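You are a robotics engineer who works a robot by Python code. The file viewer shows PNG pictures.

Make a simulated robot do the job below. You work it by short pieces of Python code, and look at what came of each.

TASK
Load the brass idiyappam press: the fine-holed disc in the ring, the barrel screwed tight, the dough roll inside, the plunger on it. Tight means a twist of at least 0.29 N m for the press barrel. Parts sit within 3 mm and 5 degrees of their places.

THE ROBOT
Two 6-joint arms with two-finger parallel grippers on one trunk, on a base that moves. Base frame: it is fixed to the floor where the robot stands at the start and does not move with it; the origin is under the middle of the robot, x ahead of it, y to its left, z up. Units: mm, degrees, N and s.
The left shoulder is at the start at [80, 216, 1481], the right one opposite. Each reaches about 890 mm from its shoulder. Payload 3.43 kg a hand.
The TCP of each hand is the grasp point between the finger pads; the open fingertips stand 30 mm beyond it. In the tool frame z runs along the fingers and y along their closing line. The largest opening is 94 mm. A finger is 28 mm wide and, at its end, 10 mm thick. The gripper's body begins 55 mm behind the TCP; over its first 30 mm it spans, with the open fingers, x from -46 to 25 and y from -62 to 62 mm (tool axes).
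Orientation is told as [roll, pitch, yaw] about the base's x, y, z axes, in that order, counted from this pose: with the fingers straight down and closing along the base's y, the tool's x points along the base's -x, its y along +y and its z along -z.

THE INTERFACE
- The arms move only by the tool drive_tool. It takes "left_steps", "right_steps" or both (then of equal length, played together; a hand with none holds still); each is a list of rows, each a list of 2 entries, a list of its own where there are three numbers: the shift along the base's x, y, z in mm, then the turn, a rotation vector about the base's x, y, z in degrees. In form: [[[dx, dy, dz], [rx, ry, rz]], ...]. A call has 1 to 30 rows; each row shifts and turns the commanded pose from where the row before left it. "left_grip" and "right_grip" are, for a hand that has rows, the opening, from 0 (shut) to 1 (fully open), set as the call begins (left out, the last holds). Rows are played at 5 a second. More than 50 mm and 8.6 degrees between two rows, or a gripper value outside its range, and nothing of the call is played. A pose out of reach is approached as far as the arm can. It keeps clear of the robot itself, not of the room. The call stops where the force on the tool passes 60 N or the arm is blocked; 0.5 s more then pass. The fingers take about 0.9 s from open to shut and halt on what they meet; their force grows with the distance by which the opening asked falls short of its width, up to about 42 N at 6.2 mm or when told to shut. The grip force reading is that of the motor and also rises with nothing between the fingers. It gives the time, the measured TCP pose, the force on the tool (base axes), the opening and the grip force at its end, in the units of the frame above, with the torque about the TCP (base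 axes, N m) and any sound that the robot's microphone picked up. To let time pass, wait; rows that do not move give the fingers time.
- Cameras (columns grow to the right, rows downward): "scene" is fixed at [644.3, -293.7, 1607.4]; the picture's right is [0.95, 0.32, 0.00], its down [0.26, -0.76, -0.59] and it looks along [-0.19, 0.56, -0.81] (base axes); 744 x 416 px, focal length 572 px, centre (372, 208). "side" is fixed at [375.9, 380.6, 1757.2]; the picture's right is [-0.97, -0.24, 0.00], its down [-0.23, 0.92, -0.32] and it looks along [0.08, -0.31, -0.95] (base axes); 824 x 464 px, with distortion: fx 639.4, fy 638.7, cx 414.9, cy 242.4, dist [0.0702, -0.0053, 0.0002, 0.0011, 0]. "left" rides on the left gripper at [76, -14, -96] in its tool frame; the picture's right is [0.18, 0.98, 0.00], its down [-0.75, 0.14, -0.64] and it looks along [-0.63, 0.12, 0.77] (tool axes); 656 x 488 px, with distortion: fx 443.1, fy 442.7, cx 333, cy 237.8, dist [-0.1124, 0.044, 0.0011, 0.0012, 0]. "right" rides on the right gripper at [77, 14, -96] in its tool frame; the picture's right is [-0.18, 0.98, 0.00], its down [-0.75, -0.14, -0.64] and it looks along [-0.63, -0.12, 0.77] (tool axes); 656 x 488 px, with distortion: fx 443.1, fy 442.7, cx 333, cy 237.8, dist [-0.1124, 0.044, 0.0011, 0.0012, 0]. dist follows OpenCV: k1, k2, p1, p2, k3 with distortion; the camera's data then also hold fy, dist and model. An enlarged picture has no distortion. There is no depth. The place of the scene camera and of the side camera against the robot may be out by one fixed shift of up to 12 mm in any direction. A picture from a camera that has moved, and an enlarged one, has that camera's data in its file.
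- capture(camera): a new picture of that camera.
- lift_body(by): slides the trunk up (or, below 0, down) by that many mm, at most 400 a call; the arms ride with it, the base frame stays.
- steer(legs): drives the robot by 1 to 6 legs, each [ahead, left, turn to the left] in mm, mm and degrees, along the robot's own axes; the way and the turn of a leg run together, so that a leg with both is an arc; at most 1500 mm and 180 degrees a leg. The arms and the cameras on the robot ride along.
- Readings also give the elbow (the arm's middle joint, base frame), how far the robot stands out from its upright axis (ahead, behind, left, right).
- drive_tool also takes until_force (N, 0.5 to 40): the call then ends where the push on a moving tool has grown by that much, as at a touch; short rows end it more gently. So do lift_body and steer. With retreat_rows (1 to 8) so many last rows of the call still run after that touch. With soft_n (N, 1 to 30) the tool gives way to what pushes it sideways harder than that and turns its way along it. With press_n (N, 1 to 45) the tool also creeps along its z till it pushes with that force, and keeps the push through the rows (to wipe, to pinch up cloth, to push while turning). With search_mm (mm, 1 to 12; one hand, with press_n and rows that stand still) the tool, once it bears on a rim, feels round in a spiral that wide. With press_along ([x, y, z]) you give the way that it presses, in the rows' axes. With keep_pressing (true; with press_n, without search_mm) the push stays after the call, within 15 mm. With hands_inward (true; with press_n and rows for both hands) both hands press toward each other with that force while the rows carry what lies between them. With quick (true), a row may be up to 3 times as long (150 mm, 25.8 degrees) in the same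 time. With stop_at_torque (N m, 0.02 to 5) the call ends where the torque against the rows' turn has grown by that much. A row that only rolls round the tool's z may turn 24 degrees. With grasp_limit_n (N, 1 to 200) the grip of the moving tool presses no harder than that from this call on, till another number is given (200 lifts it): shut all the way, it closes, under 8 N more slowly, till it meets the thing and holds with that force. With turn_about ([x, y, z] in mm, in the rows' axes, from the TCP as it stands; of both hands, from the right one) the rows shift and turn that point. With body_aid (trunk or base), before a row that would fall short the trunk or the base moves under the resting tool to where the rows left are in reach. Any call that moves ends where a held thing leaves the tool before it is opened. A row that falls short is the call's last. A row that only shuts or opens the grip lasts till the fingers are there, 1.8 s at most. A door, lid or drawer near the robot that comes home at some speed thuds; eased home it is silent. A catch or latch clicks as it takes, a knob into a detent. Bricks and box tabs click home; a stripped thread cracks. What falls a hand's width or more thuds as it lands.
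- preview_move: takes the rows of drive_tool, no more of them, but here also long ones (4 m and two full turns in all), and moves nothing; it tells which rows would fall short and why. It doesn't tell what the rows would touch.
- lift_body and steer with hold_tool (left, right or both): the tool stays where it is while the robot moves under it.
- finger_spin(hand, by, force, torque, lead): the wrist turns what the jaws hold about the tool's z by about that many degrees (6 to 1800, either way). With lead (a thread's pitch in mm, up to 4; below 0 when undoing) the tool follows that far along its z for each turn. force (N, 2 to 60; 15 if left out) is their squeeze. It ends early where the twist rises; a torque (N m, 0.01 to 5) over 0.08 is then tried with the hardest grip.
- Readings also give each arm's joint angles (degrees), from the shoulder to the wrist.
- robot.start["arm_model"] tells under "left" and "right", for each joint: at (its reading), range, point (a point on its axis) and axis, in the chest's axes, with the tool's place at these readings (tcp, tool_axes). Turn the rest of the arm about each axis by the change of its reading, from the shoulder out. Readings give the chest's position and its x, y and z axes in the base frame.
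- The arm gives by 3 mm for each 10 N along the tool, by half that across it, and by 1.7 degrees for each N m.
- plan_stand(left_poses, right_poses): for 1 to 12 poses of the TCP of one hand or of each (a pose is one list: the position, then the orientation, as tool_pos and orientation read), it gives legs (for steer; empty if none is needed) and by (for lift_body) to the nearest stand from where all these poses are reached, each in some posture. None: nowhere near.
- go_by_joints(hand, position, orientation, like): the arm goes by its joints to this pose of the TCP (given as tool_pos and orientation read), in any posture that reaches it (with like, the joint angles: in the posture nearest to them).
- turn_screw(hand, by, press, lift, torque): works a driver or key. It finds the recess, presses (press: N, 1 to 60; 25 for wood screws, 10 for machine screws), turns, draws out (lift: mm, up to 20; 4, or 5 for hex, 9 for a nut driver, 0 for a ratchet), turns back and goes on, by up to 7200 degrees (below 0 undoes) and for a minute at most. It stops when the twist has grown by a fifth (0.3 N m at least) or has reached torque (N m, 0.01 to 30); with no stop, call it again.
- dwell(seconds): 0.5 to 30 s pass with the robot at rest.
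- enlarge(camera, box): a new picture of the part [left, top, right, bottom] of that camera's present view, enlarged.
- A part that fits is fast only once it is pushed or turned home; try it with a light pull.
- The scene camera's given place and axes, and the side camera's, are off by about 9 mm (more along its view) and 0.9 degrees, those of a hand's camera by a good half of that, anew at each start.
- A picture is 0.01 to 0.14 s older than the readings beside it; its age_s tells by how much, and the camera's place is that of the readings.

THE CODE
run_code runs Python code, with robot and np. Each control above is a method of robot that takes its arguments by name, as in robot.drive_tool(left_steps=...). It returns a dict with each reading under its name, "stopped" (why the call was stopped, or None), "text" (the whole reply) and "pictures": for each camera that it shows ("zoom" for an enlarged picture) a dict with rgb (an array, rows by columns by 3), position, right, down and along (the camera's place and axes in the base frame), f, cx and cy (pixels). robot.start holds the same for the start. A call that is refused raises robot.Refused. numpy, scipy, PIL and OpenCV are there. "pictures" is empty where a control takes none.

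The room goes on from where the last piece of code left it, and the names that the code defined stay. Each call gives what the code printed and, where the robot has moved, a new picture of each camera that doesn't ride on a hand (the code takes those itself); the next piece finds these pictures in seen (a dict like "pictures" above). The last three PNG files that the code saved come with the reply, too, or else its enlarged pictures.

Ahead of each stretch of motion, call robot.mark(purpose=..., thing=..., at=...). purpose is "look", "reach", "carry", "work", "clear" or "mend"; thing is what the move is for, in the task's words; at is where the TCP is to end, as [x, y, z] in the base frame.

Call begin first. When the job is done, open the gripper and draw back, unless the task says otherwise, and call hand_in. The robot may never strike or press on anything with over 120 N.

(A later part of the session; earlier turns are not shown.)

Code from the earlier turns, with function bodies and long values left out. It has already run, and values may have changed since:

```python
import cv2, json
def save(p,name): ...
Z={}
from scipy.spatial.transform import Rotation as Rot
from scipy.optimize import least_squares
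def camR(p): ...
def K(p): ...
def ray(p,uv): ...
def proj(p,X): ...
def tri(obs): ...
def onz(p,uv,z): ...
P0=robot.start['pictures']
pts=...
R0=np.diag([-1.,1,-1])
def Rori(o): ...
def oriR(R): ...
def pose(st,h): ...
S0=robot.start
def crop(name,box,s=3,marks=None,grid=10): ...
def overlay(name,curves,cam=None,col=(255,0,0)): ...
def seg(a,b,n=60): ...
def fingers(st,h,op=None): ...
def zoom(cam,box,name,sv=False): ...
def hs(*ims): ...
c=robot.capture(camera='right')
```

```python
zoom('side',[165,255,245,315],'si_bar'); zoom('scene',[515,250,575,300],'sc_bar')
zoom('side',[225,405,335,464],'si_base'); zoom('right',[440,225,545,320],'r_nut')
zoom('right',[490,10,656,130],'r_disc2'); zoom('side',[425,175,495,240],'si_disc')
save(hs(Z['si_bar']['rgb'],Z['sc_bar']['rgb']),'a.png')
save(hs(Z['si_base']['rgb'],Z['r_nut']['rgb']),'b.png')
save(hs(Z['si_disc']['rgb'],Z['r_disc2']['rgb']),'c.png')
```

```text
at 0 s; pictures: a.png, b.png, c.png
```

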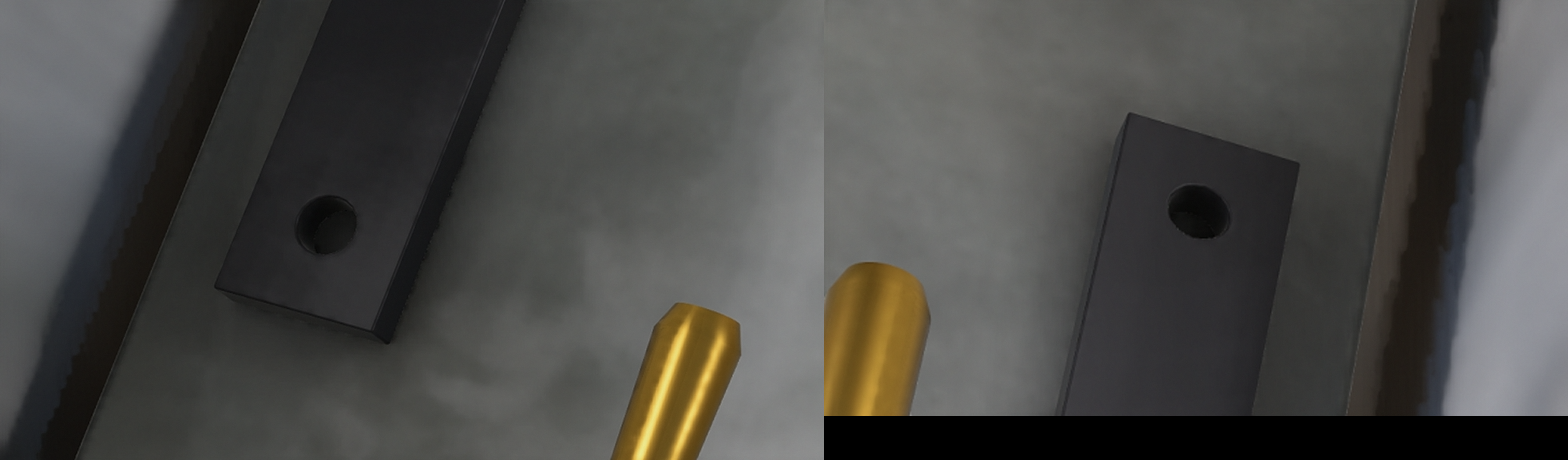

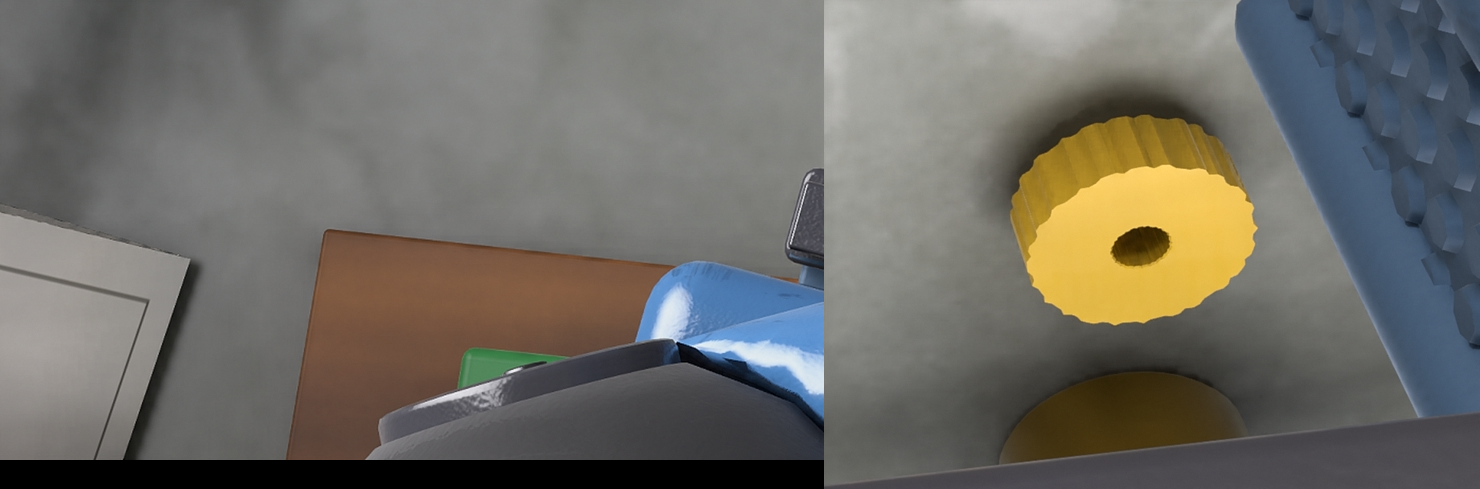

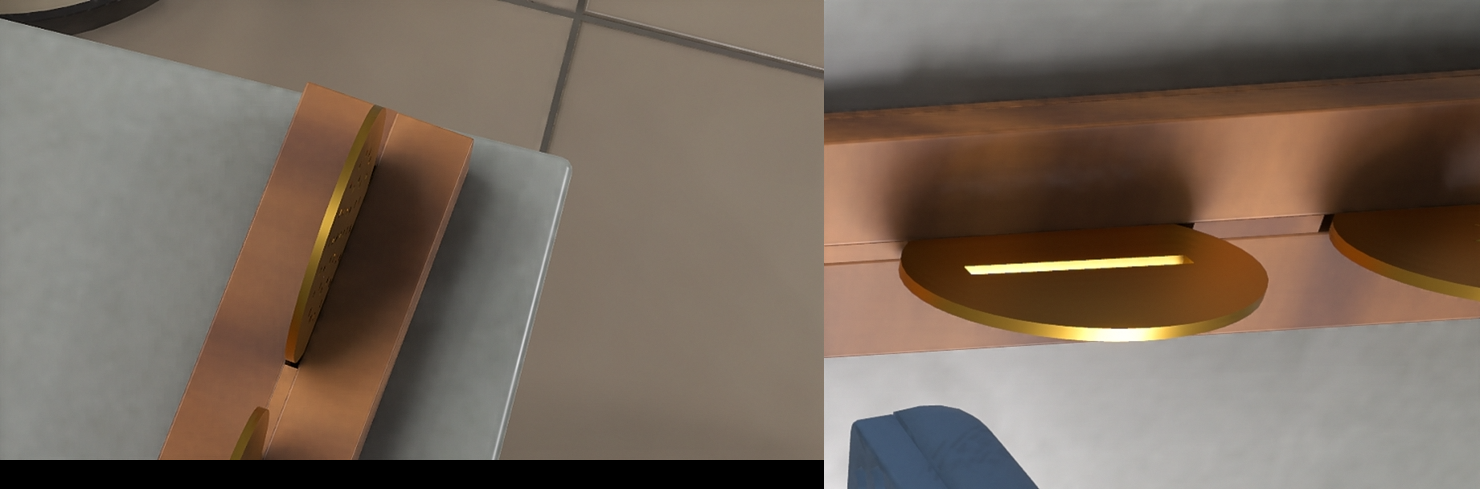

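```python
for n in Z:
    if 'cam' not in Z[n]:
        Z[n]=dict(Z[n]); Z[n]['cam']={'sc':'scene','si':'side','r_':'right','l_':'left','r0':'right','l0':'left'}[n[:2]]
V={}; PRI={}
def var(n,v,s=None):
    V[n]=np.atleast_1d(np.array(v,float))
    if s is not None: PRI[n]=(V[n].copy(),np.broadcast_to(np.array(s,float),V[n].shape))
for c in('scene','side'): var(c,np.zeros(6),[7,7,10,.6,.6,.6])
for c in('left','right'): var(c,np.zeros(6),[3.5,3.5,4.5,.35,.35,.35])
def cal(p,v=None):
    if isinstance(p,str): p=Z[p]
    e=(v or V)[p['cam']]
    if '_R' not in p: p['_R']=camR(p)
    R=p['_R']; R2=Rot.from_rotvec(np.radians(e[3:])).as_matrix()@R
    q={k:p[k] for k in p if k!='_R'}; q['position']=np.array(p['position'])+R.T@e[:3]; q['right'],q['down'],q['along']=R2; q['R']=R2; return q
def fproj(q,X):
    if 'dist' in q: return proj(q,X)
    Xc=(np.atleast_2d(X)-q['position'])@q['R'].T
    return Xc[:,:2]/Xc[:,2:]*q['f']+[q['cx'],q['cy']]
def circ(c,r,n=(0,0,1),N=180):
    n=np.array(n,float);n/=np.linalg.norm(n); a=np.cross(n,[0,1,0.] if abs(n[1])<.9 else [1.,0,0]);a/=np.linalg.norm(a);b=np.cross(n,a)
    t=np.linspace(0,2*np.pi,N,endpoint=False); return np.array(c,float)+r*(np.outer(np.cos(t),a)+np.outer(np.sin(t),b))
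def cdist(uv,C):
    D=np.roll(C,-1,0)-C; M=C+D/2
    i=((uv[:,None]-M[None])**2).sum(2).argmin(1); d=D[i]/np.linalg.norm(D[i],axis=1)[:,None]; w=uv-C[i]
    return d[:,0]*w[:,1]-d[:,1]*w[:,0]
PO=[];CO=[];EX=[]
def pobs(fn,lst,s=1.5):
    for n,uv in lst: PO.append((n,np.array(uv,float),fn,s))
def free(name,lst,s=1.5):
    var(name,tri([(Z[n],uv) for n,uv in lst])[0]); pobs(lambda v:v[name],lst,s)
def tp(st,h,loc,key):
    t,R=pose(st,h)
    if key not in V: var(key,np.zeros(3),.7)
    return lambda v:t+v[key]+R@np.array(loc(v),float)
var('pad',[13.5,47.5,30],[1,.7,.5]); var('scr',[8,66,-32],[3,5,8]); var('tipo',[55.5,29],[1,1])
for h,n1,n2,a in(('right','r_f1','r_f2',[(381,70),(460,262),(192,82),(179,304)]),('left','l_f1','l_f2',[(467,79),(467,298),(256,66),(166,256)])):
    for n,uv,sx,sy in zip((n1,n1,n2,n2),a,(1,-1,1,-1),(-1,-1,1,1)):
        pobs(tp(S0,h,lambda v,sx=sx,sy=sy:v['pad']*[sx,sy,1],'e0'+h),[(n,uv)],3)
for h,n,uv,sx,sy in(('right','sc_rf',(252,186),1,-1),('right','sc_rf',(333,211),-1,-1),('left','sc_lf',(301,141),1,-1),('left','sc_lf',(358,153),-1,-1),('right','si_rf',(339,208),-1,1),('right','si_rf',(425,228),1,1)):
    pobs(tp(S0,h,lambda v,sx=sx,sy=sy:v['scr']*[sx,sy,1],'e0'+h),[(n,uv)],1.5)
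pobs(tp(S0,'left',lambda v:v['pad']*[-1,1,1],'e0left'),[('sc_lf',(478,141))],2)
pobs(tp(S0,'left',lambda v:[0,-v['tipo'][0],v['tipo'][1]],'e0left'),[('sc_lf',(328,367))],3)
pobs(tp(S0,'right',lambda v:[0,v['tipo'][0],v['tipo'][1]],'e0right'),[('si_rf',(346,388))],3)
free('rA',[('sc_disc',(215,306)),('si_disc',(474,139)),('r_disc',(48,166))],2)
free('rB',[('sc_disc',(346,367)),('si_disc',(308,82)),('r_disc',(48,408))],2)
free('rC',[('sc_rack',(479,51)),('si_rack',(288,413))])
free('rD',[('sc_ring',(48,345)),('si_rack',(362,438))])
free('nut',[('sc_plunger',(128,240)),('si_plunger',(566,346)),('r_nut',(317,246))],1)
free('hole',[('sc_bar',(375,211)),('si_bar',(326,225))],1)
free('barc',[('sc_bar',(476,163)),('si_bar',(215,287))])
free('bE',[('l_base',(156,63)),('sc_base',(182,323))],2)
free('bF',[('l_base',(177,397)),('sc_base',(476,362)),('si_base',(325,229))],2)
free('card',[('l_base',(202,448)),('sc_base',(539,358)),('si_base',(190,259))],2)
free('g1',[('l_base',(199,435)),('sc_base',(391,151)),('si_base',(463,348))],4)
EX.append(lambda v:np.array([v['rA'][2]-v['rB'][2],v['rA'][2]-v['rC'][2],v['rA'][2]-v['rD'][2],v['bE'][2]-v['bF'][2]])/.2)
def resid(v,det=False,PO_=None,CO_=None):
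    cs={};out=[];rep=[]
    def C(n):
        if n not in cs: cs[n]=cal(n,v)
        return cs[n]
    for n,uv,fn,s in (PO if PO_ is None else PO_):
        r=fproj(C(n),fn(v))[0]-uv; out.append(r/s); rep.append((n,uv,r))
    for n,uv,fn,s in (CO if CO_ is None else CO_):
        r=cdist(uv,fproj(C(n),fn(v))); out.append(r/s*min(1,np.sqrt(8/len(uv)))); rep.append((n,'circ',len(r),round(r.mean(),2),round(r.std(),2)))
    for k,(m,s) in PRI.items(): out.append((v[k]-m)/s)
    if PO_ is None:
        for f in EX: out.append(f(v))
    return rep if det else np.concatenate(out)
SD={}
def solve(keys=None,PO_=None,CO_=None):
    keys=keys or list(V); idx=np.cumsum([0]+[len(V[k]) for k in keys])
    def un(x):
        v=dict(V); v.update({k:x[idx[i]:idx[i+1]] for i,k in enumerate(keys)}); return v
    r=least_squares(lambda x:resid(un(x),False,PO_,CO_),np.concatenate([V[k] for k in keys]),loss='soft_l1',f_scale=2,max_nfev=25)
    V.update(un(r.x)); sd=np.sqrt(np.diag(np.linalg.pinv(r.jac.T@r.jac))); SD.update({k:sd[idx[i]:idx[i+1]] for i,k in enumerate(keys)}); return r.cost
print(solve())
for k in V: print(k,V[k],SD[k])
for r in resid(V,True): print(*r)
for k,o in pts.items(): print(k,*tri([(cal(n),uv) for n,uv in o]))
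```

```text
106.80171155552279
scene [-2.21 -0.18 -4.32 -0.01 -0.09 -0.18] [3.33 3.52 5.12 0.23 0.22 0.19]
side [-3.04  0.01  5.07  0.07  0.11  0.41] [3.37 4.11 4.55 0.25 0.23 0.18]
left [-1.75 -1.88 -2.77 -0.01  0.76 -0.12] [2.04 1.65 2.02 0.26 0.41 0.19]
right [-3.38 -2.03 -0.23  0.48 -0.55 -0.02] [2.49 1.37 1.79 0.29 0.26 0.16]
pad [13.69 46.4  29.8 ] [0.2  0.51 0.5 ]
scr [  7.49  56.69 -40.06] [0.13 1.2  1.6 ]
tipo [55.79 29.77] [0.8  1.01]
e0right [-1.42  4.87  1.16] [1.02 2.41 0.95]
e0left [-2.2   2.7   2.78] [1.32 1.79 1.65]
rA [395.62 -24.49 825.07] [1.35 2.47 2.26]
rB [433.72 -28.83 825.07] [1.39 2.49 2.26]
rC [459.21 196.14 825.05] [1.54 2.11 2.27]
rD [421.95 199.9  825.06] [1.37 2.06 2.27]
nut [618.    55.35 826.11] [1.85 2.35 2.26]
hole [761.91 216.09 817.23] [2.54 2.31 2.39]
barc [778.47 232.77 818.09] [2.65 2.39 2.62]
bE [470.74 379.95 809.75] [1.58 2.26 2.8 ]
bF [586.85 394.52 809.75] [1.92 2.39 2.8 ]
card [609.64 405.8  809.19] [2.03 2.46 3.02]
g1 [538.13 406.63 899.63] [1.79 2.21 2.97]
r_f1 [381.  70.] [-0.06 -0.5 ]
r_f1 [460. 262.] [2.77 0.86]
r_f2 [192.  82.] [-0.37 -0.02]
r_f2 [179. 304.] [-2.48 -2.1 ]
l_f1 [467.  79.] [-1.83  0.38]
l_f1 [467. 298.] [-1.29 -0.33]
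l_f2 [256.  66.] [ 1.84 -1.62]
l_f2 [166. 256.] [ 0.31 -0.79]
sc_rf [252. 186.] [ 0.01 -0.46]
sc_rf [333. 211.] [0.09 0.58]
sc_lf [301. 141.] [2.56 2.29]
sc_lf [358. 153.] [2.42 2.26]
si_rf [339. 208.] [ 0.32 -0.43]
si_rf [425. 228.] [ 0.12 -1.04]
sc_lf [478. 141.] [-1.41 -2.91]
sc_lf [328. 367.] [-2.86 -7.92]
si_rf [346. 388.] [-3.82  0.88]
sc_disc [215. 306.] [-8.33  1.62]
si_disc [474. 139.] [-7.35  0.54]
r_disc [ 48. 166.] [ 0.61 -0.82]
sc_disc [346. 367.] [-11.97  -0.75]
si_disc [308.  82.] [-3.7   1.37]
r_disc [ 48. 408.] [-0.92  0.54]
sc_rack [479.  51.] [-4.22 -1.19]
si_rack [288. 413.] [-1.86 -0.84]
sc_ring [ 48. 345.] [-2.14 -0.17]
si_rack [362. 438.] [-4.89 -0.31]
sc_plunger [128. 240.] [-1.63  0.56]
si_plunger [566. 346.] [-0.63  0.18]
r_nut [317. 246.] [0.14 0.26]
sc_bar [375. 211.] [ 1.9  -0.94]
si_bar [326. 225.] [ 3.17 -0.56]
sc_bar [476. 163.] [ 1.58 -3.69]
si_bar [215. 287.] [ 2.87 -3.94]
l_base [156.  63.] [ 4.28 -0.44]
sc_base [182. 323.] [1.74 1.44]
l_base [177. 397.] [-1.45 -0.31]
sc_base [476. 362.] [-0.3   5.97]
si_base [325. 229.] [-0.65  3.48]
l_base [202. 448.] [-2.13  1.14]
sc_base [539. 358.] [-0.76  4.06]
si_base [190. 259.] [-0.35  3.38]
l_base [199. 435.] [-0.96  5.29]
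sc_base [391. 151.] [-4.92  6.9 ]
si_base [463. 348.] [-0.07 10.17]
ring [479.56 273.65 822.01] [0.7, 0.7]
nut [618.16  55.47 826.43] [0.5, 0.5]
nut3 [618.09  55.48 825.16] [0.8, 0.6, 0.6]
barrel [658.1  307.85 917.2 ] [0.1, 0.1]
dough [577.59 150.09 868.3 ] [0.1, 0.1]
plunger [699.52  59.28 899.55] [0.1, 0.1]
rackA [395.88 -24.19 825.61] [1.9, 1.9]
rackA3 [395.79 -24.34 825.34] [2.0, 1.8, 0.3]
rackB [434.9  -28.49 824.59] [1.8, 1.8]
rackB3 [434.64 -28.55 823.89] [2.0, 1.7, 0.4]
at 0 s; pictures: none, as the robot has not moved
```

```python
def solve(keys=None,PO_=None,CO_=None,loss='linear'):
    keys=keys or list(V); idx=np.cumsum([0]+[len(V[k]) for k in keys])
    def un(x):
        v=dict(V); v.update({k:x[idx[i]:idx[i+1]] for i,k in enumerate(keys)}); return v
    f=lambda x:resid(un(x),False,PO_,CO_)
    x=np.concatenate([V[k] for k in keys])
    for it in range(8):
        r=f(x); J=np.array([(f(x+1e-3*e)-r)/1e-3 for e in np.eye(len(x))]).T
        w=np.ones_like(r) if (loss=='linear' or it<2) else (1+(r/2)**2)**-.25
        dx=np.linalg.lstsq(np.vstack([J*w[:,None],1e-3*np.eye(len(x))]),np.r_[-r*w,np.zeros(len(x))],rcond=None)[0]; x=x+dx
        if np.abs(dx).max()<.02 and it>=2: break
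    V.update(un(x)); sd=np.sqrt(np.diag(np.linalg.pinv(J.T@J))); SD.update({k:sd[idx[i]:idx[i+1]] for i,k in enumerate(keys)}); return (f(x)**2).sum(),len(r),len(x)
print(solve())
for k in V: print(k,V[k],SD[k])
for r in resid(V,True): print(*r)
```

```text
(np.float64(36.864163755869896), 132, 71)
scene [ -3.44  -1.66 -19.4    0.45  -0.17  -0.22] [2.81 2.8  2.31 0.18 0.19 0.13]
side [-2.26 -3.63  3.69  0.18  0.25  0.36] [2.58 3.36 2.38 0.21 0.18 0.13]
left [-6.13 -1.92 -3.57  0.08  0.35 -0.04] [1.06 0.99 1.38 0.23 0.28 0.18]
right [-5.4   0.37 -0.93 -0.05  0.18  0.33] [0.86 1.   1.35 0.23 0.17 0.14]
pad [13.95 47.6  29.9 ] [0.17 0.37 0.48]
scr [  7.49  62.38 -47.89] [0.12 0.92 1.11]
tipo [56.72 29.9 ] [0.73 0.86]
e0right [-0.1   0.54 -0.28] [0.64 0.67 0.65]
e0left [0.2  0.02 0.16] [0.64 0.68 0.66]
rA [396.2  -30.16 816.36] [0.93 0.85 1.52]
rB [435.52 -34.61 816.31] [0.96 0.86 1.52]
rC [461.58 193.5  816.35] [1.01 0.98 1.53]
rD [422.17 197.25 816.39] [0.89 0.9  1.53]
nut [622.45  50.56 817.37] [1.13 0.9  1.53]
hole [769.01 213.58 808.58] [1.4  1.11 1.53]
barc [786.26 230.88 807.99] [1.45 1.17 1.61]
bE [472.76 375.94 806.53] [1.04 1.11 1.71]
bF [590.24 393.26 806.53] [1.19 1.24 1.71]
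card [613.63 404.76 804.54] [1.25 1.3  1.91]
g1 [541.17 404.51 896.92] [1.16 1.17 1.97]
r_f1 [381.  70.] [-0.95 -1.31]
r_f1 [460. 262.] [1.68 0.23]
r_f2 [192.  82.] [0.28 1.04]
r_f2 [179. 304.] [-0.31  0.16]
l_f1 [467.  79.] [0.35 0.6 ]
l_f1 [467. 298.] [-0.68 -1.63]
l_f2 [256.  66.] [0.81 0.62]
l_f2 [166. 256.] [-0.95 -0.92]
sc_rf [252. 186.] [ 0.16 -0.39]
sc_rf [333. 211.] [-0.22  0.48]
sc_lf [301. 141.] [0.23 0.12]
sc_lf [358. 153.] [-0.12  0.15]
si_rf [339. 208.] [0.04 0.26]
si_rf [425. 228.] [ 0.51 -0.29]
sc_lf [478. 141.] [ 0.83 -0.38]
sc_lf [328. 367.] [-1.05 -1.43]
si_rf [346. 388.] [-1.82 -2.26]
sc_disc [215. 306.] [1.12 0.09]
si_disc [474. 139.] [-0.46  0.04]
r_disc [ 48. 166.] [-0.48 -0.84]
sc_disc [346. 367.] [-1.19 -1.85]
si_disc [308.  82.] [-0.28  0.09]
r_disc [ 48. 408.] [-0.72  1.01]
sc_rack [479.  51.] [-1.27 -0.3 ]
si_rack [288. 413.] [-1.09 -0.14]
sc_ring [ 48. 345.] [-0.42  0.58]
si_rack [362. 438.] [-0.77  1.08]
sc_plunger [128. 240.] [0.17 0.19]
si_plunger [566. 346.] [ 0.16 -0.18]
r_nut [317. 246.] [ 0.15 -0.05]
sc_bar [375. 211.] [ 0.42 -0.08]
si_bar [326. 225.] [0.43 0.02]
sc_bar [476. 163.] [-0.16  0.03]
si_bar [215. 287.] [-0.17 -0.01]
l_base [156.  63.] [-0.09 -0.6 ]
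sc_base [182. 323.] [ 0.89 -0.04]
l_base [177. 397.] [0.16 0.19]
sc_base [476. 362.] [-0.31 -0.13]
si_base [325. 229.] [-0.06 -0.12]
l_base [202. 448.] [-0.48  0.05]
sc_base [539. 358.] [-0.67  0.2 ]
si_base [190. 259.] [-0.32  0.25]
l_base [199. 435.] [0.3 5.6]
sc_base [391. 151.] [-4.5   5.19]
si_base [463. 348.] [0.93 1.64]
at 0 s; pictures: none, as the robot has not moved
```

```python
from scipy.ndimage import map_coordinates, gaussian_filter
for k,o in pts.items(): print(k,*tri([(cal(n),uv) for n,uv in o]))
def edges(n,C3,w=5,sel=None,step=3,thr=6):
    im=gaussian_filter(Z[n]['rgb'].astype(float),(.7,.7,0)); C=fproj(cal(n),C3); D=np.roll(C,-1,0)-np.roll(C,1,0); D/=np.linalg.norm(D,axis=1)[:,None]; N=np.c_[D[:,1],-D[:,0]]
    out=[]; s=np.arange(-w,w+.01,.25)
    for i in range(0,len(C),step):
        if not(w+2<C[i,0]<im.shape[1]-w-2 and w+2<C[i,1]<im.shape[0]-w-2): continue
        if sel is not None and not sel(C[i]): continue
        P=C[i]+s[:,None]*N[i]; pr=np.array([map_coordinates(im[...,k],[P[:,1],P[:,0]],order=1) for k in range(3)])
        g=np.linalg.norm(np.gradient(pr,.25,axis=1),axis=0); g=gaussian_filter(g,2); j=g.argmax()
        if g[j]>thr and 0<j<len(s)-1: out.append(P[j])
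    return np.array(out)
def cfn(k,r=None): return lambda v:circ(v[k][:3],v[k][3] if r is None else v[r][0])
def man(n,uv,fn,s=1.5): CO.append((n,np.array(uv,float),fn,s))
CO.clear()
T=lambda k:tri([(cal(n),uv) for n,uv in pts[k]])[0]
var('ring',[*T('ring'),37]); var('ring_in',30); var('ring_zb',797); var('ledge',[801,24]); var('ledge_o',29)
man('sc_ring',[(220,182),(518,178),(368,60),(372,300),(262,96),(474,96),(268,262),(478,262)],cfn('ring'),2)
man('si_ring',[(240,235),(560,225),(405,67),(398,393),(290,116),(512,112),(290,346),(510,348)],cfn('ring'),2)
man('l_ring',[(86,80),(375,382),(541,225),(160,258),(262,349),(500,75),(500,342)],cfn('ring'),2)
man('si_ring',[(267,232),(533,228),(402,94),(400,364)],cfn('ring','ring_in'))
man('sc_ring',[(244,180),(494,178),(368,79),(370,279)],cfn('ring','ring_in'))
f_rb=lambda v:circ([*v['ring'][:2],v['ring_zb'][0]],v['ring'][3])
man('sc_ring',[(368,341),(300,327),(440,326)],f_rb); man('l_ring',[(569,195)],f_rb,2)
f_le=lambda v:circ([*v['ring'][:2],v['ledge'][0]],v['ledge'][1])
f_lo=lambda v:circ([*v['ring'][:2],v['ledge'][0]],v['ledge_o'][0])
man('sc_ring',[(366,133),(268,210),(467,214)],f_le); man('si_ring',[(298,238),(512,238),(405,128),(405,346)],f_le); man('sc_ring',[(366,117)],f_lo)
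var('bar',[*T('barrel'),29]); var('bar_in',26); var('bar_b',[797,29])
man('si_barrel',[(297,222),(454,218),(378,142),(374,299)],cfn('bar')); man('sc_barrel',[(309,160),(460,170),(382,108),(388,223)],cfn('bar'))
man('si_barrel',[(304,222),(447,218),(378,149),(374,292)],cfn('bar','bar_in'))
f_bb=lambda v:circ([*v['bar'][:2],v['bar_b'][0]],v['bar_b'][1])
man('sc_barrel',[(340,383),(267,325),(400,357)],f_bb); man('si_barrel',[(521,262),(450,334)],f_bb)
var('dough',[*T('dough'),22]); var('dough_zb',800); var('dough_t',[T('dough')[2],19])
man('si_dough',[(296,195),(395,103),(385,284),(320,132)],cfn('dough'),2); man('sc_dough',[(298,125),(472,132),(385,202)],cfn('dough'),2)
f_dt=lambda v:circ([*v['dough'][:2],v['dough_t'][0]],v['dough_t'][1])
man('sc_dough',[(382,52),(314,112),(462,118),(388,178)],f_dt,2); man('si_dough',[(308,186),(463,186),(386,264),(388,108)],f_dt,2)
f_db=lambda v:circ([*v['dough'][:2],v['dough_zb'][0]],v['dough'][3])
man('sc_dough',[(372,281)],f_db); man('si_dough',[(412,332)],f_db)
var('pl',[*T('plunger'),25]); var('pl_b',[797,25])
man('sc_plunger',[(291,208),(429,222),(340,150),(378,279)],cfn('pl')); man('si_plunger',[(234,228),(382,218),(310,291),(292,160)],cfn('pl'))
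f_pb=lambda v:circ([*v['pl'][:2],v['pl_b'][0]],v['pl_b'][1])
man('si_plunger',[(362,387),(433,320),(310,361)],f_pb); man('sc_plunger',[(256,305),(285,352)],f_pb)
keys=['ring','ring_in','ring_zb','ledge','ledge_o','bar','bar_in','bar_b','dough','dough_zb','dough_t','pl','pl_b']
print(solve(keys,[],CO))
for k in keys: print(k,V[k],SD[k])
for r in resid(V,True,[],CO): print(*r)
def ov(n,fs): return overlay(n,[f(V) if callable(f) else f for f in fs],cal(n))
fs=[cfn('ring'),cfn('ring','ring_in'),f_rb,f_le,f_lo]
save(hs(ov('sc_ring',fs),ov('si_ring',fs)),'a.png')
fs=[cfn('bar'),cfn('bar','bar_in'),f_bb]
save(hs(ov('sc_barrel',fs),ov('si_barrel',fs)),'b.png')
fs=[cfn('pl'),f_pb]
save(hs(ov('sc_plunger',fs),ov('si_plunger',fs)),'c.png')
```

```text
ring [481.77 271.56 814.79] [0.0, 0.0]
nut [622.42  50.64 817.39] [0.1, 0.1]
nut3 [622.37  50.63 816.41] [0.4, 0.4, 0.4]
barrel [662.6  306.26 912.41] [0.1, 0.1]
dough [580.97 146.72 861.51] [0.4, 0.4]
plunger [704.94  54.8  892.4 ] [0.2, 0.2]
rackA [396.12 -30.33 816.74] [0.1, 0.1]
rackA3 [396.15 -30.25 816.83] [0.2, 0.1, 0.1]
rackB [435.76 -34.71 815.43] [0.0, 0.0]
rackB3 [435.75 -34.61 815.44] [0.1, 0.1, 0.2]
(np.float64(64.83285473287003), 128, 29)
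ring [481.83 271.16 816.75  37.9 ] [0.1  0.09 0.22 0.1 ]
ring_in [31.51] [0.13]
ring_zb [798.69] [0.44]
ledge [801.11  25.68] [0.64 0.15]
ledge_o [30.95] [0.7]
bar [662.69 306.22 912.79  30.13] [0.24 0.25 0.59 0.22]
bar_in [27.47] [0.29]
bar_b [799.42  30.65] [1.76 0.53]
dough [581.25 147.06 856.4   24.22] [0.21 0.18 0.75 0.21]
dough_zb [809.52] [0.94]
dough_t [862.67  20.26] [0.64 0.2 ]
pl [704.43  54.96 893.48  26.  ] [0.25 0.25 0.63 0.2 ]
pl_b [799.64  25.57] [1.93 0.5 ]
sc_ring circ 8 -1.05 1.12
si_ring circ 8 -0.6 1.72
l_ring circ 7 1.68 2.24
si_ring circ 4 -0.35 0.51
sc_ring circ 4 0.37 0.52
sc_ring circ 3 0.44 0.27
l_ring circ 1 -3.29 0.0
sc_ring circ 3 -0.31 0.4
si_ring circ 4 0.22 0.52
sc_ring circ 1 -0.0 0.0
si_barrel circ 4 0.11 0.3
sc_barrel circ 4 -0.17 0.46
si_barrel circ 4 -0.0 0.31
sc_barrel circ 3 0.36 0.21
si_barrel circ 2 -0.53 0.2
si_dough circ 4 -0.24 1.25
sc_dough circ 3 0.19 0.33
sc_dough circ 4 0.39 0.85
si_dough circ 4 -0.33 1.99
sc_dough circ 1 -0.38 0.0
si_dough circ 1 0.65 0.0
sc_plunger circ 4 0.26 1.02
si_plunger circ 4 -0.25 0.25
si_plunger circ 3 -0.01 0.68
sc_plunger circ 2 0.01 0.92
at 0 s; pictures: a.png, b.png, c.png
```

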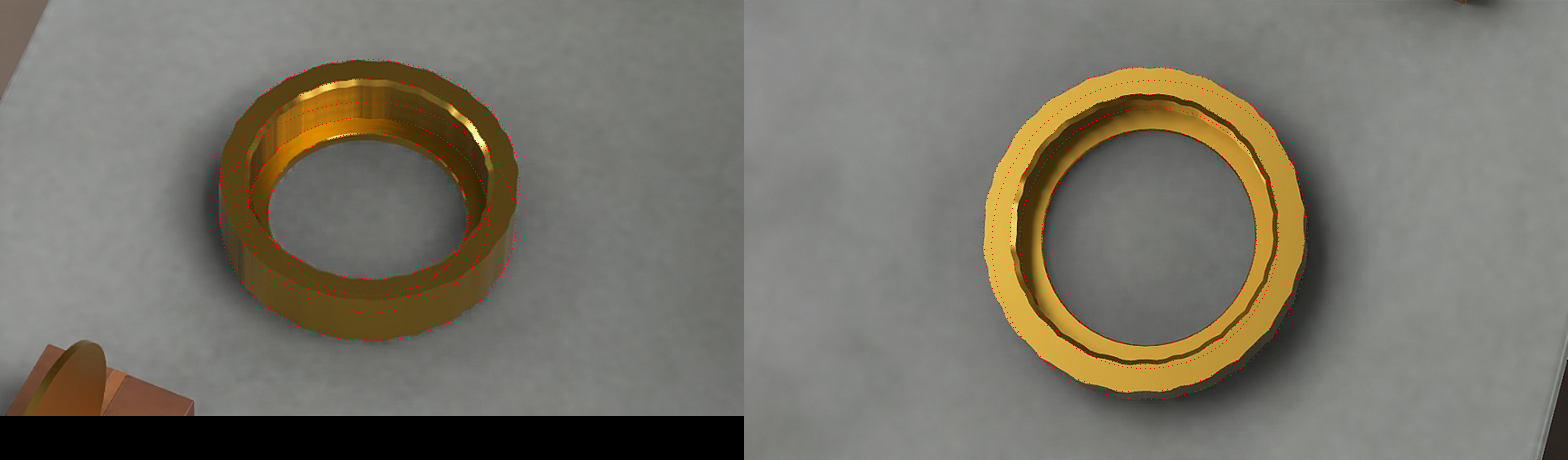

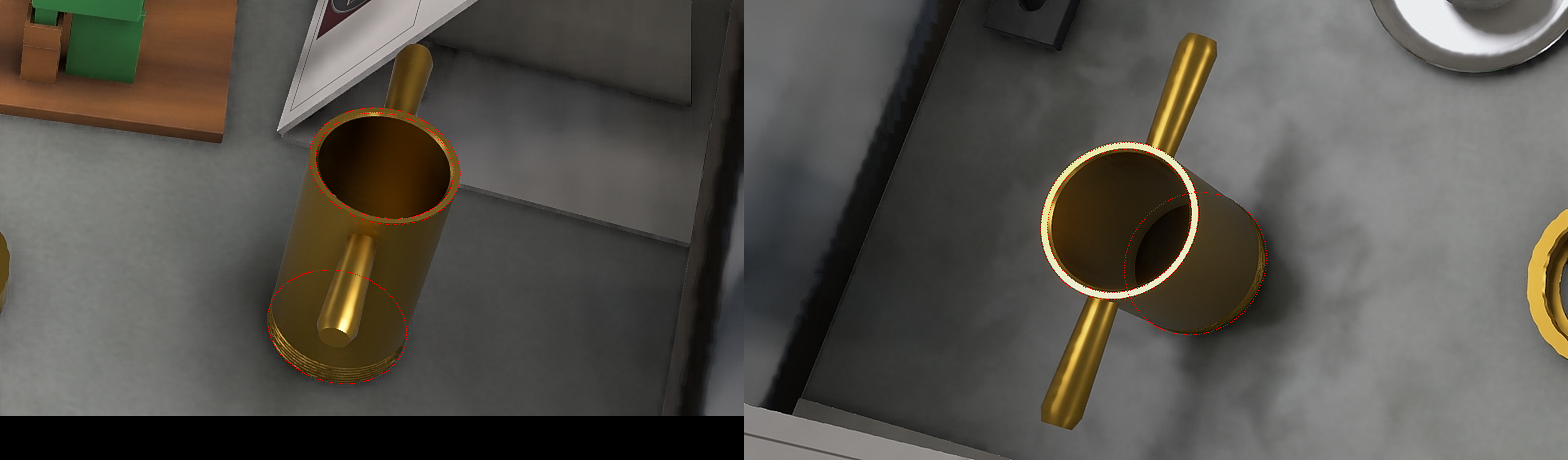

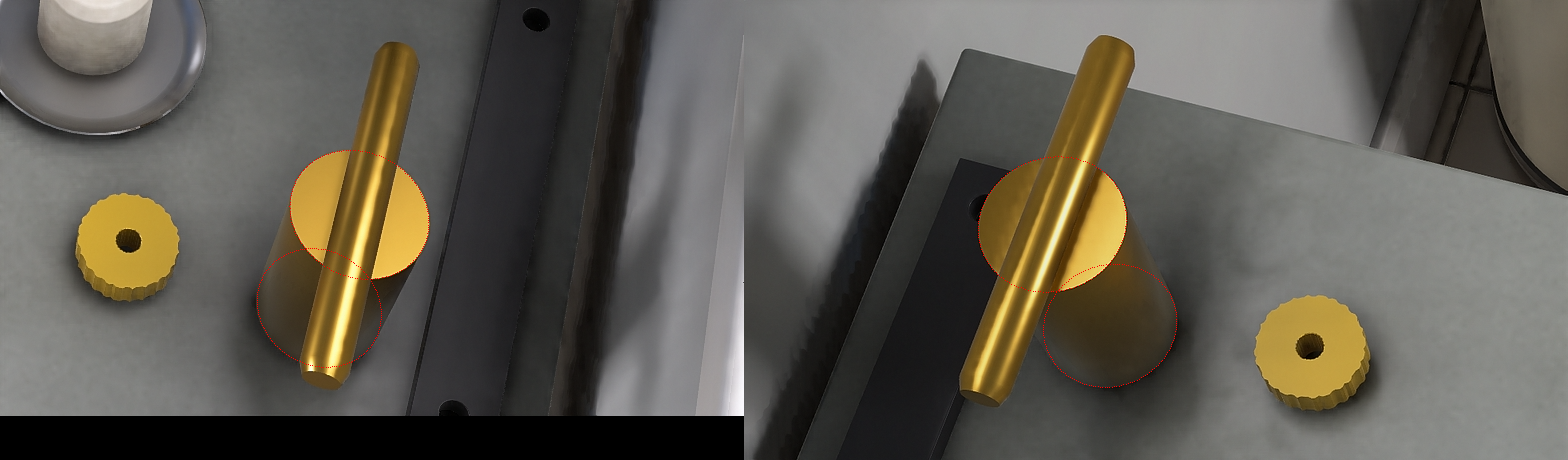

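```python
d=(V['rC']-V['rB']+V['rD']-V['rA'])/2; print('rack dir',np.degrees(np.arctan2(d[1],d[0]))-90)
var('disc',[420,5,835]); var('disc_n',[-6.5,0],[.7,3]); var('disc_r',29); var('disc_t',3,.4); var('disc2',[428,80,835])
def dn(v,k='disc_n'):
    a,b=np.radians(v[k]); return np.array([np.cos(a)*np.cos(b),np.sin(a)*np.cos(b),np.sin(b)])
def dface(s,k='disc'): return lambda v:circ(v[k]+s*dn(v)*v['disc_t'][0]/2,v['disc_r'][0],dn(v),360)
n0=len(CO)
man('r_disc',[(115,308),(505,305),(330,380),(200,368),(450,358),(135,279),(470,270)],dface(-1))
man('r_disc',[(330,393),(200,381),(450,370)],dface(1))
man('sc_disc',[(401,108),(291,265),(325,165),(390,86),(302,293)],dface(1))
man('sc_disc',[(284,262),(317,163),(350,108)],dface(-1))
man('si_disc',[(323,215),(285,352),(370,112)],dface(1))
man('si_disc',[(334,220),(296,361),(384,109)],dface(-1))
man('r_disc2',[(76,258),(444,277),(296,328),(170,315),(400,316),(400,238)],dface(-1,'disc2'))
man('sc_rack',[(380,145),(333,234),(373,132)],dface(1,'disc2')); man('si_rack',[(389,266),(425,157),(404,203)],dface(-1,'disc2'))
keys=['disc','disc_n','disc_r','disc_t','disc2']
print(solve(keys,[],CO[n0:]));print(solve(keys,[],CO[n0:]))
print(solve(loss='r'))
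for k in V: print(k,V[k],SD[k])
fs=[dface(1),dface(-1),dface(1,'disc2')]
save(hs(ov('r_disc',fs),ov('sc_disc',fs)[:,150:550],ov('si_disc',fs)[:,150:550]),'a.png')
def tr(*o): return tri([(cal(n),uv) for n,uv in o])
print('bar handle -y',tr(('sc_barrel',(336,338)),('si_barrel',(457,37))))
print('bar handle +y',tr(('sc_barrel',(415,53)),('si_barrel',(314,423))))
print('pl handle -y',tr(('sc_plunger',(322,380)),('si_plunger',(367,43))))
print('pl handle +y',tr(('sc_plunger',(398,53)),('si_plunger',(236,398))))
zt=798.5
for uv in [(572,170),(500,440)]: print('table edge',onz(cal('si_disc'),uv,zt))
print(onz(cal('si_ring'),(800,455),zt), onz(cal('si_bar'),(160,240),zt))
zoom('scene',[440,0,744,240],'sc_card',True); zoom('side',[0,200,330,464],'si_card',True)
```

```text
rack dir -6.515464636705687
(np.float64(38.65370111847371), 77, 10)
(np.float64(38.65370098632992), 77, 10)
(np.float64(86.62700292301707), 261, 110)
scene [ -5.19  -1.27 -19.18   0.44  -0.28  -0.14] [2.01 2.09 2.09 0.13 0.13 0.11]
side [-2.51 -4.07  3.    0.23  0.25  0.36] [1.77 2.43 2.18 0.15 0.12 0.11]
left [-6.74 -2.03 -3.76  0.05  0.14 -0.2 ] [0.98 0.9  1.1  0.2  0.24 0.14]
right [-5.54  0.95 -1.23 -0.16  0.16  0.33] [0.83 0.9  1.15 0.19 0.15 0.13]
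pad [13.97 47.69 29.89] [0.15 0.3  0.48]
scr [  7.48  62.79 -48.02] [0.12 0.59 1.  ]
tipo [57.02 29.94] [0.68 0.85]
e0right [ 0.06  0.46 -0.17] [0.62 0.67 0.63]
e0left [0.05 0.03 0.04] [0.62 0.67 0.63]
rA [396.29 -30.06 815.48] [0.82 0.8  1.27]
rB [435.7  -34.51 815.44] [0.83 0.82 1.28]
rC [461.77 193.88 815.48] [0.91 0.91 1.29]
rD [422.33 197.62 815.51] [0.78 0.81 1.28]
nut [622.76  50.83 816.8 ] [0.96 0.82 1.37]
hole [769.45 214.09 808.24] [1.18 0.99 1.35]
barc [786.71 231.41 807.68] [1.24 1.04 1.43]
bE [472.66 376.63 805.54] [0.91 1.   1.55]
bF [590.62 393.99 805.54] [1.02 1.07 1.55]
card [614.02 405.51 803.68] [1.07 1.12 1.76]
g1 [541.51 405.06 896.3 ] [1.06 1.07 1.92]
ring [481.97 271.69 815.7   37.85] [0.75 0.75 1.27 0.13]
ring_in [31.55] [0.16]
ring_zb [797.63] [1.36]
ledge [800.32  25.7 ] [1.47 0.17]
ledge_o [30.92] [0.71]
bar [663.02 306.7  912.49  30.16] [0.93 0.94 1.22 0.23]
bar_in [27.5] [0.3]
bar_b [799.12  30.7 ] [2.22 0.55]
dough [581.47 147.38 855.9   24.27] [0.8  0.72 1.3  0.22]
dough_zb [808.99] [1.5]
dough_t [862.13  20.29] [1.23 0.2 ]
pl [704.74  55.26 893.13  26.02] [1.02 0.88 1.26 0.21]
pl_b [799.28  25.62] [2.32 0.51]
disc [420.24   6.45 831.29] [0.75 0.72 1.13]
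disc_n [-6.41 -0.31] [0.21 0.32]
disc_r [29.55] [0.15]
disc_t [2.12] [0.13]
disc2 [428.66  80.81 832.23] [0.83 0.84 1.45]
bar handle -y (array([661.51, 227.94, 897.03]), [0.2, 0.2])
bar handle +y (array([664.35, 384.22, 897.75]), [0.0, 0.0])
pl handle -y (array([704.36, -14.84, 899.21]), [0.5, 0.5])
pl handle +y (array([705.95, 124.92, 897.36]), [0.1, 0.1])
table edge [373.13 -35.46 798.5 ]
table edge [374.85  32.31 798.5 ]
[378.03 297.82 798.5 ] [804.86 223.57 798.5 ]
at 0 s; pictures: a.png, sc_card.png, si_card.png
```

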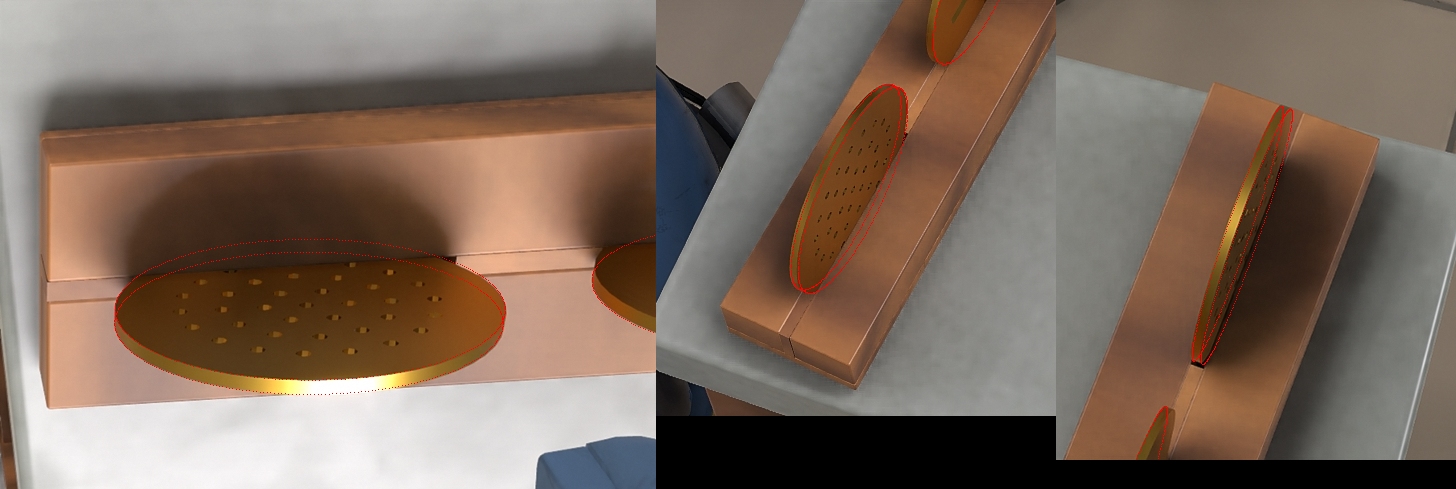

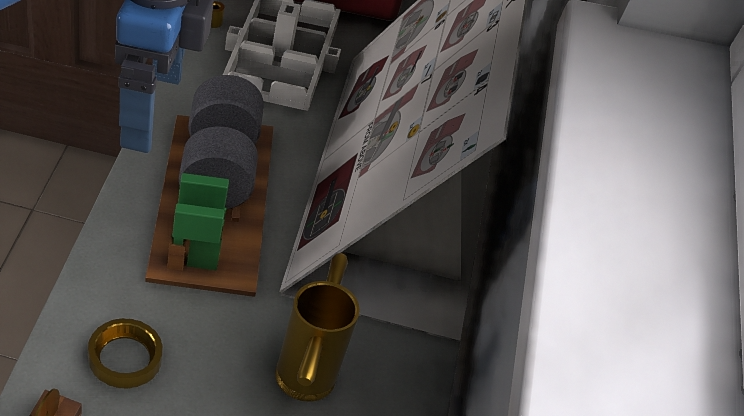

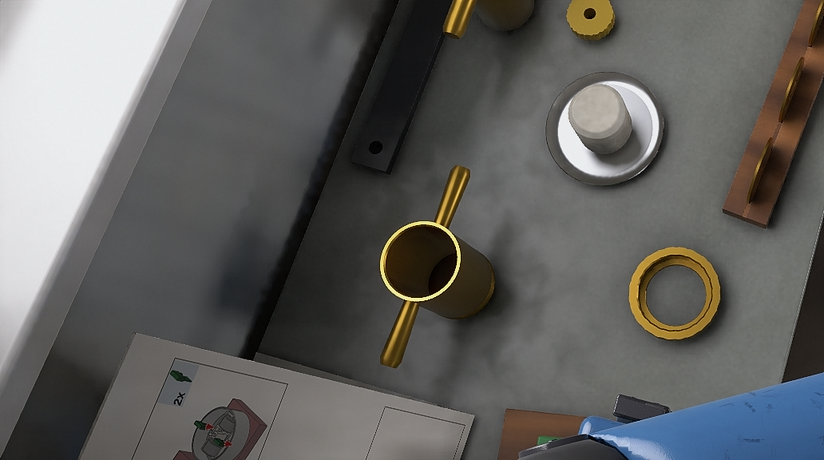

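```python
print('card top',tr(('sc_card',(505,140)),('si_card',(135,333))))
def plane(n,a,b):
    o,v=ray(cal(n),a);_,w=ray(cal(n),b);m=np.cross(v,w);m/=np.linalg.norm(m);return m,m@o
m1,d1=plane('sc_card',(570,10),(520,400)); m2,d2=plane('si_card',(200,5),(5,330))
for y in(50,300): print('sill',np.linalg.solve([m1,m2,[0,1,0]],[d1,d2,y]))
print('base front',onz(cal('si0'),(503,350),250),onz(cal('si0'),(503,350),150))
t,R=pose(S0,'right')
for uv in[(213,4),(178,142),(235,156)]:
    for z in(1090,1120): print('box',uv,R.T@(onz(cal('si_rh'),uv,z)-t))
def box(lo,hi):
    cs=[];P=lambda i:[ (lo,hi)[(i>>k)&1][k] for k in range(3)]
    for i in range(8):
        for k in range(3):
            if not (i>>k)&1: cs.append(seg(P(i),P(i|1<<k),40))
    return cs
G=box([-46,-19,-112],[-24,19,-76])+box([-25,-56,-66],[25,56,-55])+[circ([0,0,-125],36)]
Rc=camR(P0['right'])@R
G+=[c@Rc+np.array([77,9,-97]) for c in box([-14,-14,-26],[14,14,0])]
save(hs(ov('sc_rh',[c@R.T+t for c in G]),ov('si_rh',[c@R.T+t for c in G])),'a.png')
AM=robot.start['arm_model']
def fk(h,q,chest):
    m=AM[h]; R=np.eye(3); t=np.zeros(3); P=[]
    for i in range(7):
        p=np.array(m['point'][i]); a=np.array(m['axis'][i]); P.append(R@p+t+chest)
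        if np.linalg.norm(a)<.5: continue
        Ri=Rot.from_rotvec(a/np.linalg.norm(a)*np.radians(q[i]-m['at'][i])).as_matrix()
        t=t+R@(p-Ri@p); R=R@Ri
    return R@np.array(m['tcp'])+t+chest,R@np.array(m['tool_axes']).T,P
def ik(h,p,R,chest,q0=None):
    q=np.array(q0 if q0 is not None else AM[h]['at'],float); chest=np.array(chest,float)
    def f(q):
        a,B,_=fk(h,q,chest); return np.r_[a-p,200*Rot.from_matrix(B@R.T).as_rotvec()]
    for it in range(80):
        r=f(q)
        if np.linalg.norm(r)<.05: break
        J=np.array([(f(q+.01*e)-r)/.01 for e in np.eye(7)]).T
        dq=-J.T@np.linalg.solve(J@J.T+.02*np.eye(6),r); q+=dq*min(1,10/np.abs(dq).max())
    rg=np.array(AM[h]['range']); mg=np.delete(np.minimum(q-rg[:,0],rg[:,1]-q),2).min()
    return q,round(float(np.linalg.norm(f(q))),1),round(float(mg),1)
def Rt(tilt,yaw): return Rori([0,-tilt,yaw])   # tilt: fingers lean toward the azimuth yaw
def at(pt,R,loc): return np.array(pt,float)-R@np.array(loc,float)
gD=[9,0,23]
Rp=Rt(-14,-6.4); pP=at(V['disc'],Rp,gD); print('pick',pP,Rp[:,2])
RC=V['ring'][:2]
for cz in(1480,1420): print(cz,'pick',ik('right',pP,Rp,[0,0,cz]),ik('right',pP+[0,0,50],Rp,[0,0,cz]))
for by,cz in((200,1415),(230,1415),(265,1410)):
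    ch=[0,by,cz]; print(ch)
    Rl=Rt(76,0); q=None
    for tl in(0,30,55,76): q=ik('right',at([*RC,880],Rt(tl,0),gD),Rt(tl,0),ch,q and q[0]); print(' carry',tl,q)
    print(' place',ik('right',at([*RC,824],Rl,gD),Rl,ch,q[0])); print(' hold',ik('right',at([*RC,803],Rl,[14,0,20]),Rl,ch,q[0]))
    print(' barrel',ik('left',[663,307,917],Rt(0,90),ch)); print(' over ring',ik('left',[*RC,945],Rt(0,90),ch),ik('left',[*RC,960],Rt(0,90),ch))
    R_=Rt(15,-30); print(' dough',ik('left',at([581,147,850],R_,[0,0,30]),R_,ch),ik('left',at([*RC,980],R_,[0,0,30]),R_,ch))
    R_=Rt(25,60); print(' plunger',ik('right',at([705,55,872],R_,[0,0,30]),R_,ch),ik('right',at([*RC,1005],R_,[0,0,30]),R_,ch))
```

```text
card top (array([ 766.87,  403.03, 1060.3 ]), [0.3, 0.3])
sill [ 798.53   50.   1056.04]
sill [ 786.41  300.   1123.79]
base front [242.18  91.24 250.  ] [233.06  72.29 150.  ]
box (213, 4) [-44.99 -29.09 -73.29]
box (213, 4) [ -42.8    -8.39 -103.27]
box (178, 142) [-44.6   22.15 -73.21]
box (178, 142) [ -42.44   40.54 -103.18]
box (235, 156) [-26.45  22.7  -73.27]
box (235, 156) [ -25.1    41.06 -103.24]
pick [434.45   4.86 851.43] [-0.24  0.03 -0.97]
1480 pick (array([-28.03,  19.16,   0.  ,  59.32,   7.86, -90.11,  33.64]), 0.0, 24.9) (array([ -28.03,   16.94,    0.  ,   71.8 ,    7.99, -100.27,   35.06]), 0.0, 14.7)
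1420 pick (array([ -28.03,   16.72,    0.  ,   73.93,    8.05, -102.16,   35.33]), 0.0, 12.8) (array([ -28.03,   16.49,    0.  ,   83.23,    8.43, -111.14,   36.69]), 0.0, 3.9)
[0, 200, 1415]
 carry 0 (array([-34.96,  24.16,   0.  ,  73.98,   0.  , -98.14,  34.96]), 0.0, 16.9)
 carry 30 (array([-44.17,   9.03,   0.  ,  91.  , -20.83, -78.33,  44.47]), 0.0, 36.7)
 carry 55 (array([-52.51,   1.2 ,   0.  ,  89.07, -48.45, -60.28,  66.02]), 0.0, 54.5)
 carry 76 (array([-57.52,   0.54,   0.  ,  76.1 , -81.99, -55.74,  96.78]), 0.0, 49.5)
 place (array([-57.52,   5.24,   0.  ,  59.3 , -90.38, -54.93, 111.48]), 0.0, 49.5)
 hold (array([-56.93,   7.85,   0.  ,  52.25, -93.8 , -54.58, 116.93]), 0.0, 50.1)
 barrel (array([-10.55,  44.16,   0.  ,  41.85,   0.01, -86.02, 100.55]), 0.0, 29.0)
 over ring (array([ -19.68,   12.98,    0.  ,   98.09,    0.01, -111.08,  109.69]), 0.0, 3.9) (array([ -19.68,   13.62,    0.  ,   99.99,    0.01, -113.62,  109.69]), 0.0, 1.4)
 dough (array([-27.97,  25.47,   0.  ,  66.35,   0.55, -76.84,  -2.08]), 0.0, 38.2) (array([ -17.99,    7.38,    0.  ,  116.53,    3.28, -109.2 ,  -10.53]), 0.0, 5.8)
 plunger (array([  1.53,  41.29,   0.  ,  40.42,  23.17, -70.74, -67.14]), 0.0, 38.4) (array([ -29.74,   13.69,    0.  ,  110.17,   12.56, -101.64,  -25.3 ]), 0.0, 13.4)
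[0, 230, 1415]
 carry 0 (array([-32.05,  21.26,   0.  ,  78.46,   0.  , -99.72,  32.05]), 0.0, 15.3)
 carry 30 (array([-41.02,   5.8 ,   0.  ,  95.08, -19.59, -78.06,  41.21]), 0.0, 36.9)
 carry 55 (array([-49.42,  -2.52,   0.  ,  93.17, -47.02, -58.25,  63.27]), 0.0, 53.8)
 carry 76 (array([-54.59,  -3.5 ,   0.  ,  80.51, -82.11, -52.98,  95.85]), 0.0, 52.4)
 place (array([-54.59,   0.86,   0.  ,  64.58, -90.97, -52.27, 110.39]), 0.0, 52.4)
 hold (array([-53.99,   3.21,   0.  ,  58.17, -94.42, -51.92, 115.56]), 0.0, 53.0)
 barrel (array([-13.37,  46.25,   0.  ,  37.88,   0.01, -84.13, 103.37]), 0.0, 30.9)
 over ring (array([ -23.38,   14.67,    0.  ,   95.73,    0.01, -110.41,  113.38]), 0.0, 4.6) (array([ -23.38,   15.28,    0.  ,   97.65,    0.01, -112.94,  113.38]), 0.0, 2.1)
 dough (array([-30.88,  28.42,   0.  ,  61.56,  -0.22, -75.  ,   0.91]), 0.0, 40.0) (array([ -22.32,    8.87,    0.  ,  114.58,    2.1 , -108.58,   -6.75]), 0.0, 6.4)
 plunger (array([  4.5 ,  41.8 ,   0.  ,  39.48,  23.71, -71.51, -70.18]), 0.0, 37.5) (array([ -25.92,   11.71,    0.  ,  112.95,   14.08, -103.16,  -28.25]), 0.0, 11.8)
[0, 265, 1410]
 carry 0 (array([ -28.41,   18.35,    0.  ,   83.71,    0.  , -102.06,   28.41]), 0.0, 12.9)
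 carry 30 (array([-36.93,   2.4 ,   0.  , 100.04, -17.86, -78.26,  36.81]), 0.0, 36.7)
 carry 55 (array([-45.25,  -6.66,   0.  ,  98.31, -44.59, -55.96,  58.95]), 0.0, 48.7)
 carry 76 (array([-50.55,  -8.15,   0.  ,  86.11, -81.78, -49.2 ,  93.93]), 0.0, 56.4)
 place (array([-50.55,  -4.21,   0.  ,  71.17, -91.4 , -48.55, 108.51]), 0.0, 56.4)
 hold (array([-49.93,  -2.1 ,   0.  ,  65.38, -94.97, -48.19, 113.48]), 0.0, 57.1)
 barrel (array([-16.57,  49.31,   0.  ,  32.84,   0.01, -82.16, 106.57]), 0.0, 30.8)
 over ring (array([ -27.45,   17.18,    0.  ,   93.06,    0.01, -110.24,  117.45]), 0.0, 4.8) (array([ -27.45,   17.79,    0.  ,   94.95,    0.01, -112.74,  117.45]), 0.0, 2.3)
 dough (array([-34.06,  32.34,   0.  ,  55.89,  -1.08, -73.28,   4.23]), 0.0, 41.7) (array([ -27.05,   11.32,    0.  ,  112.27,    0.82, -108.62,   -2.59]), 0.0, 6.4)
 plunger (array([  7.95,  42.64,   0.  ,  38.83,  24.17, -73.06, -73.37]), 0.0, 36.8) (array([ -21.15,   10.13,    0.  ,  116.15,   15.99, -105.73,  -31.69]), 0.0, 9.3)
at 0 s; pictures: a.png
```

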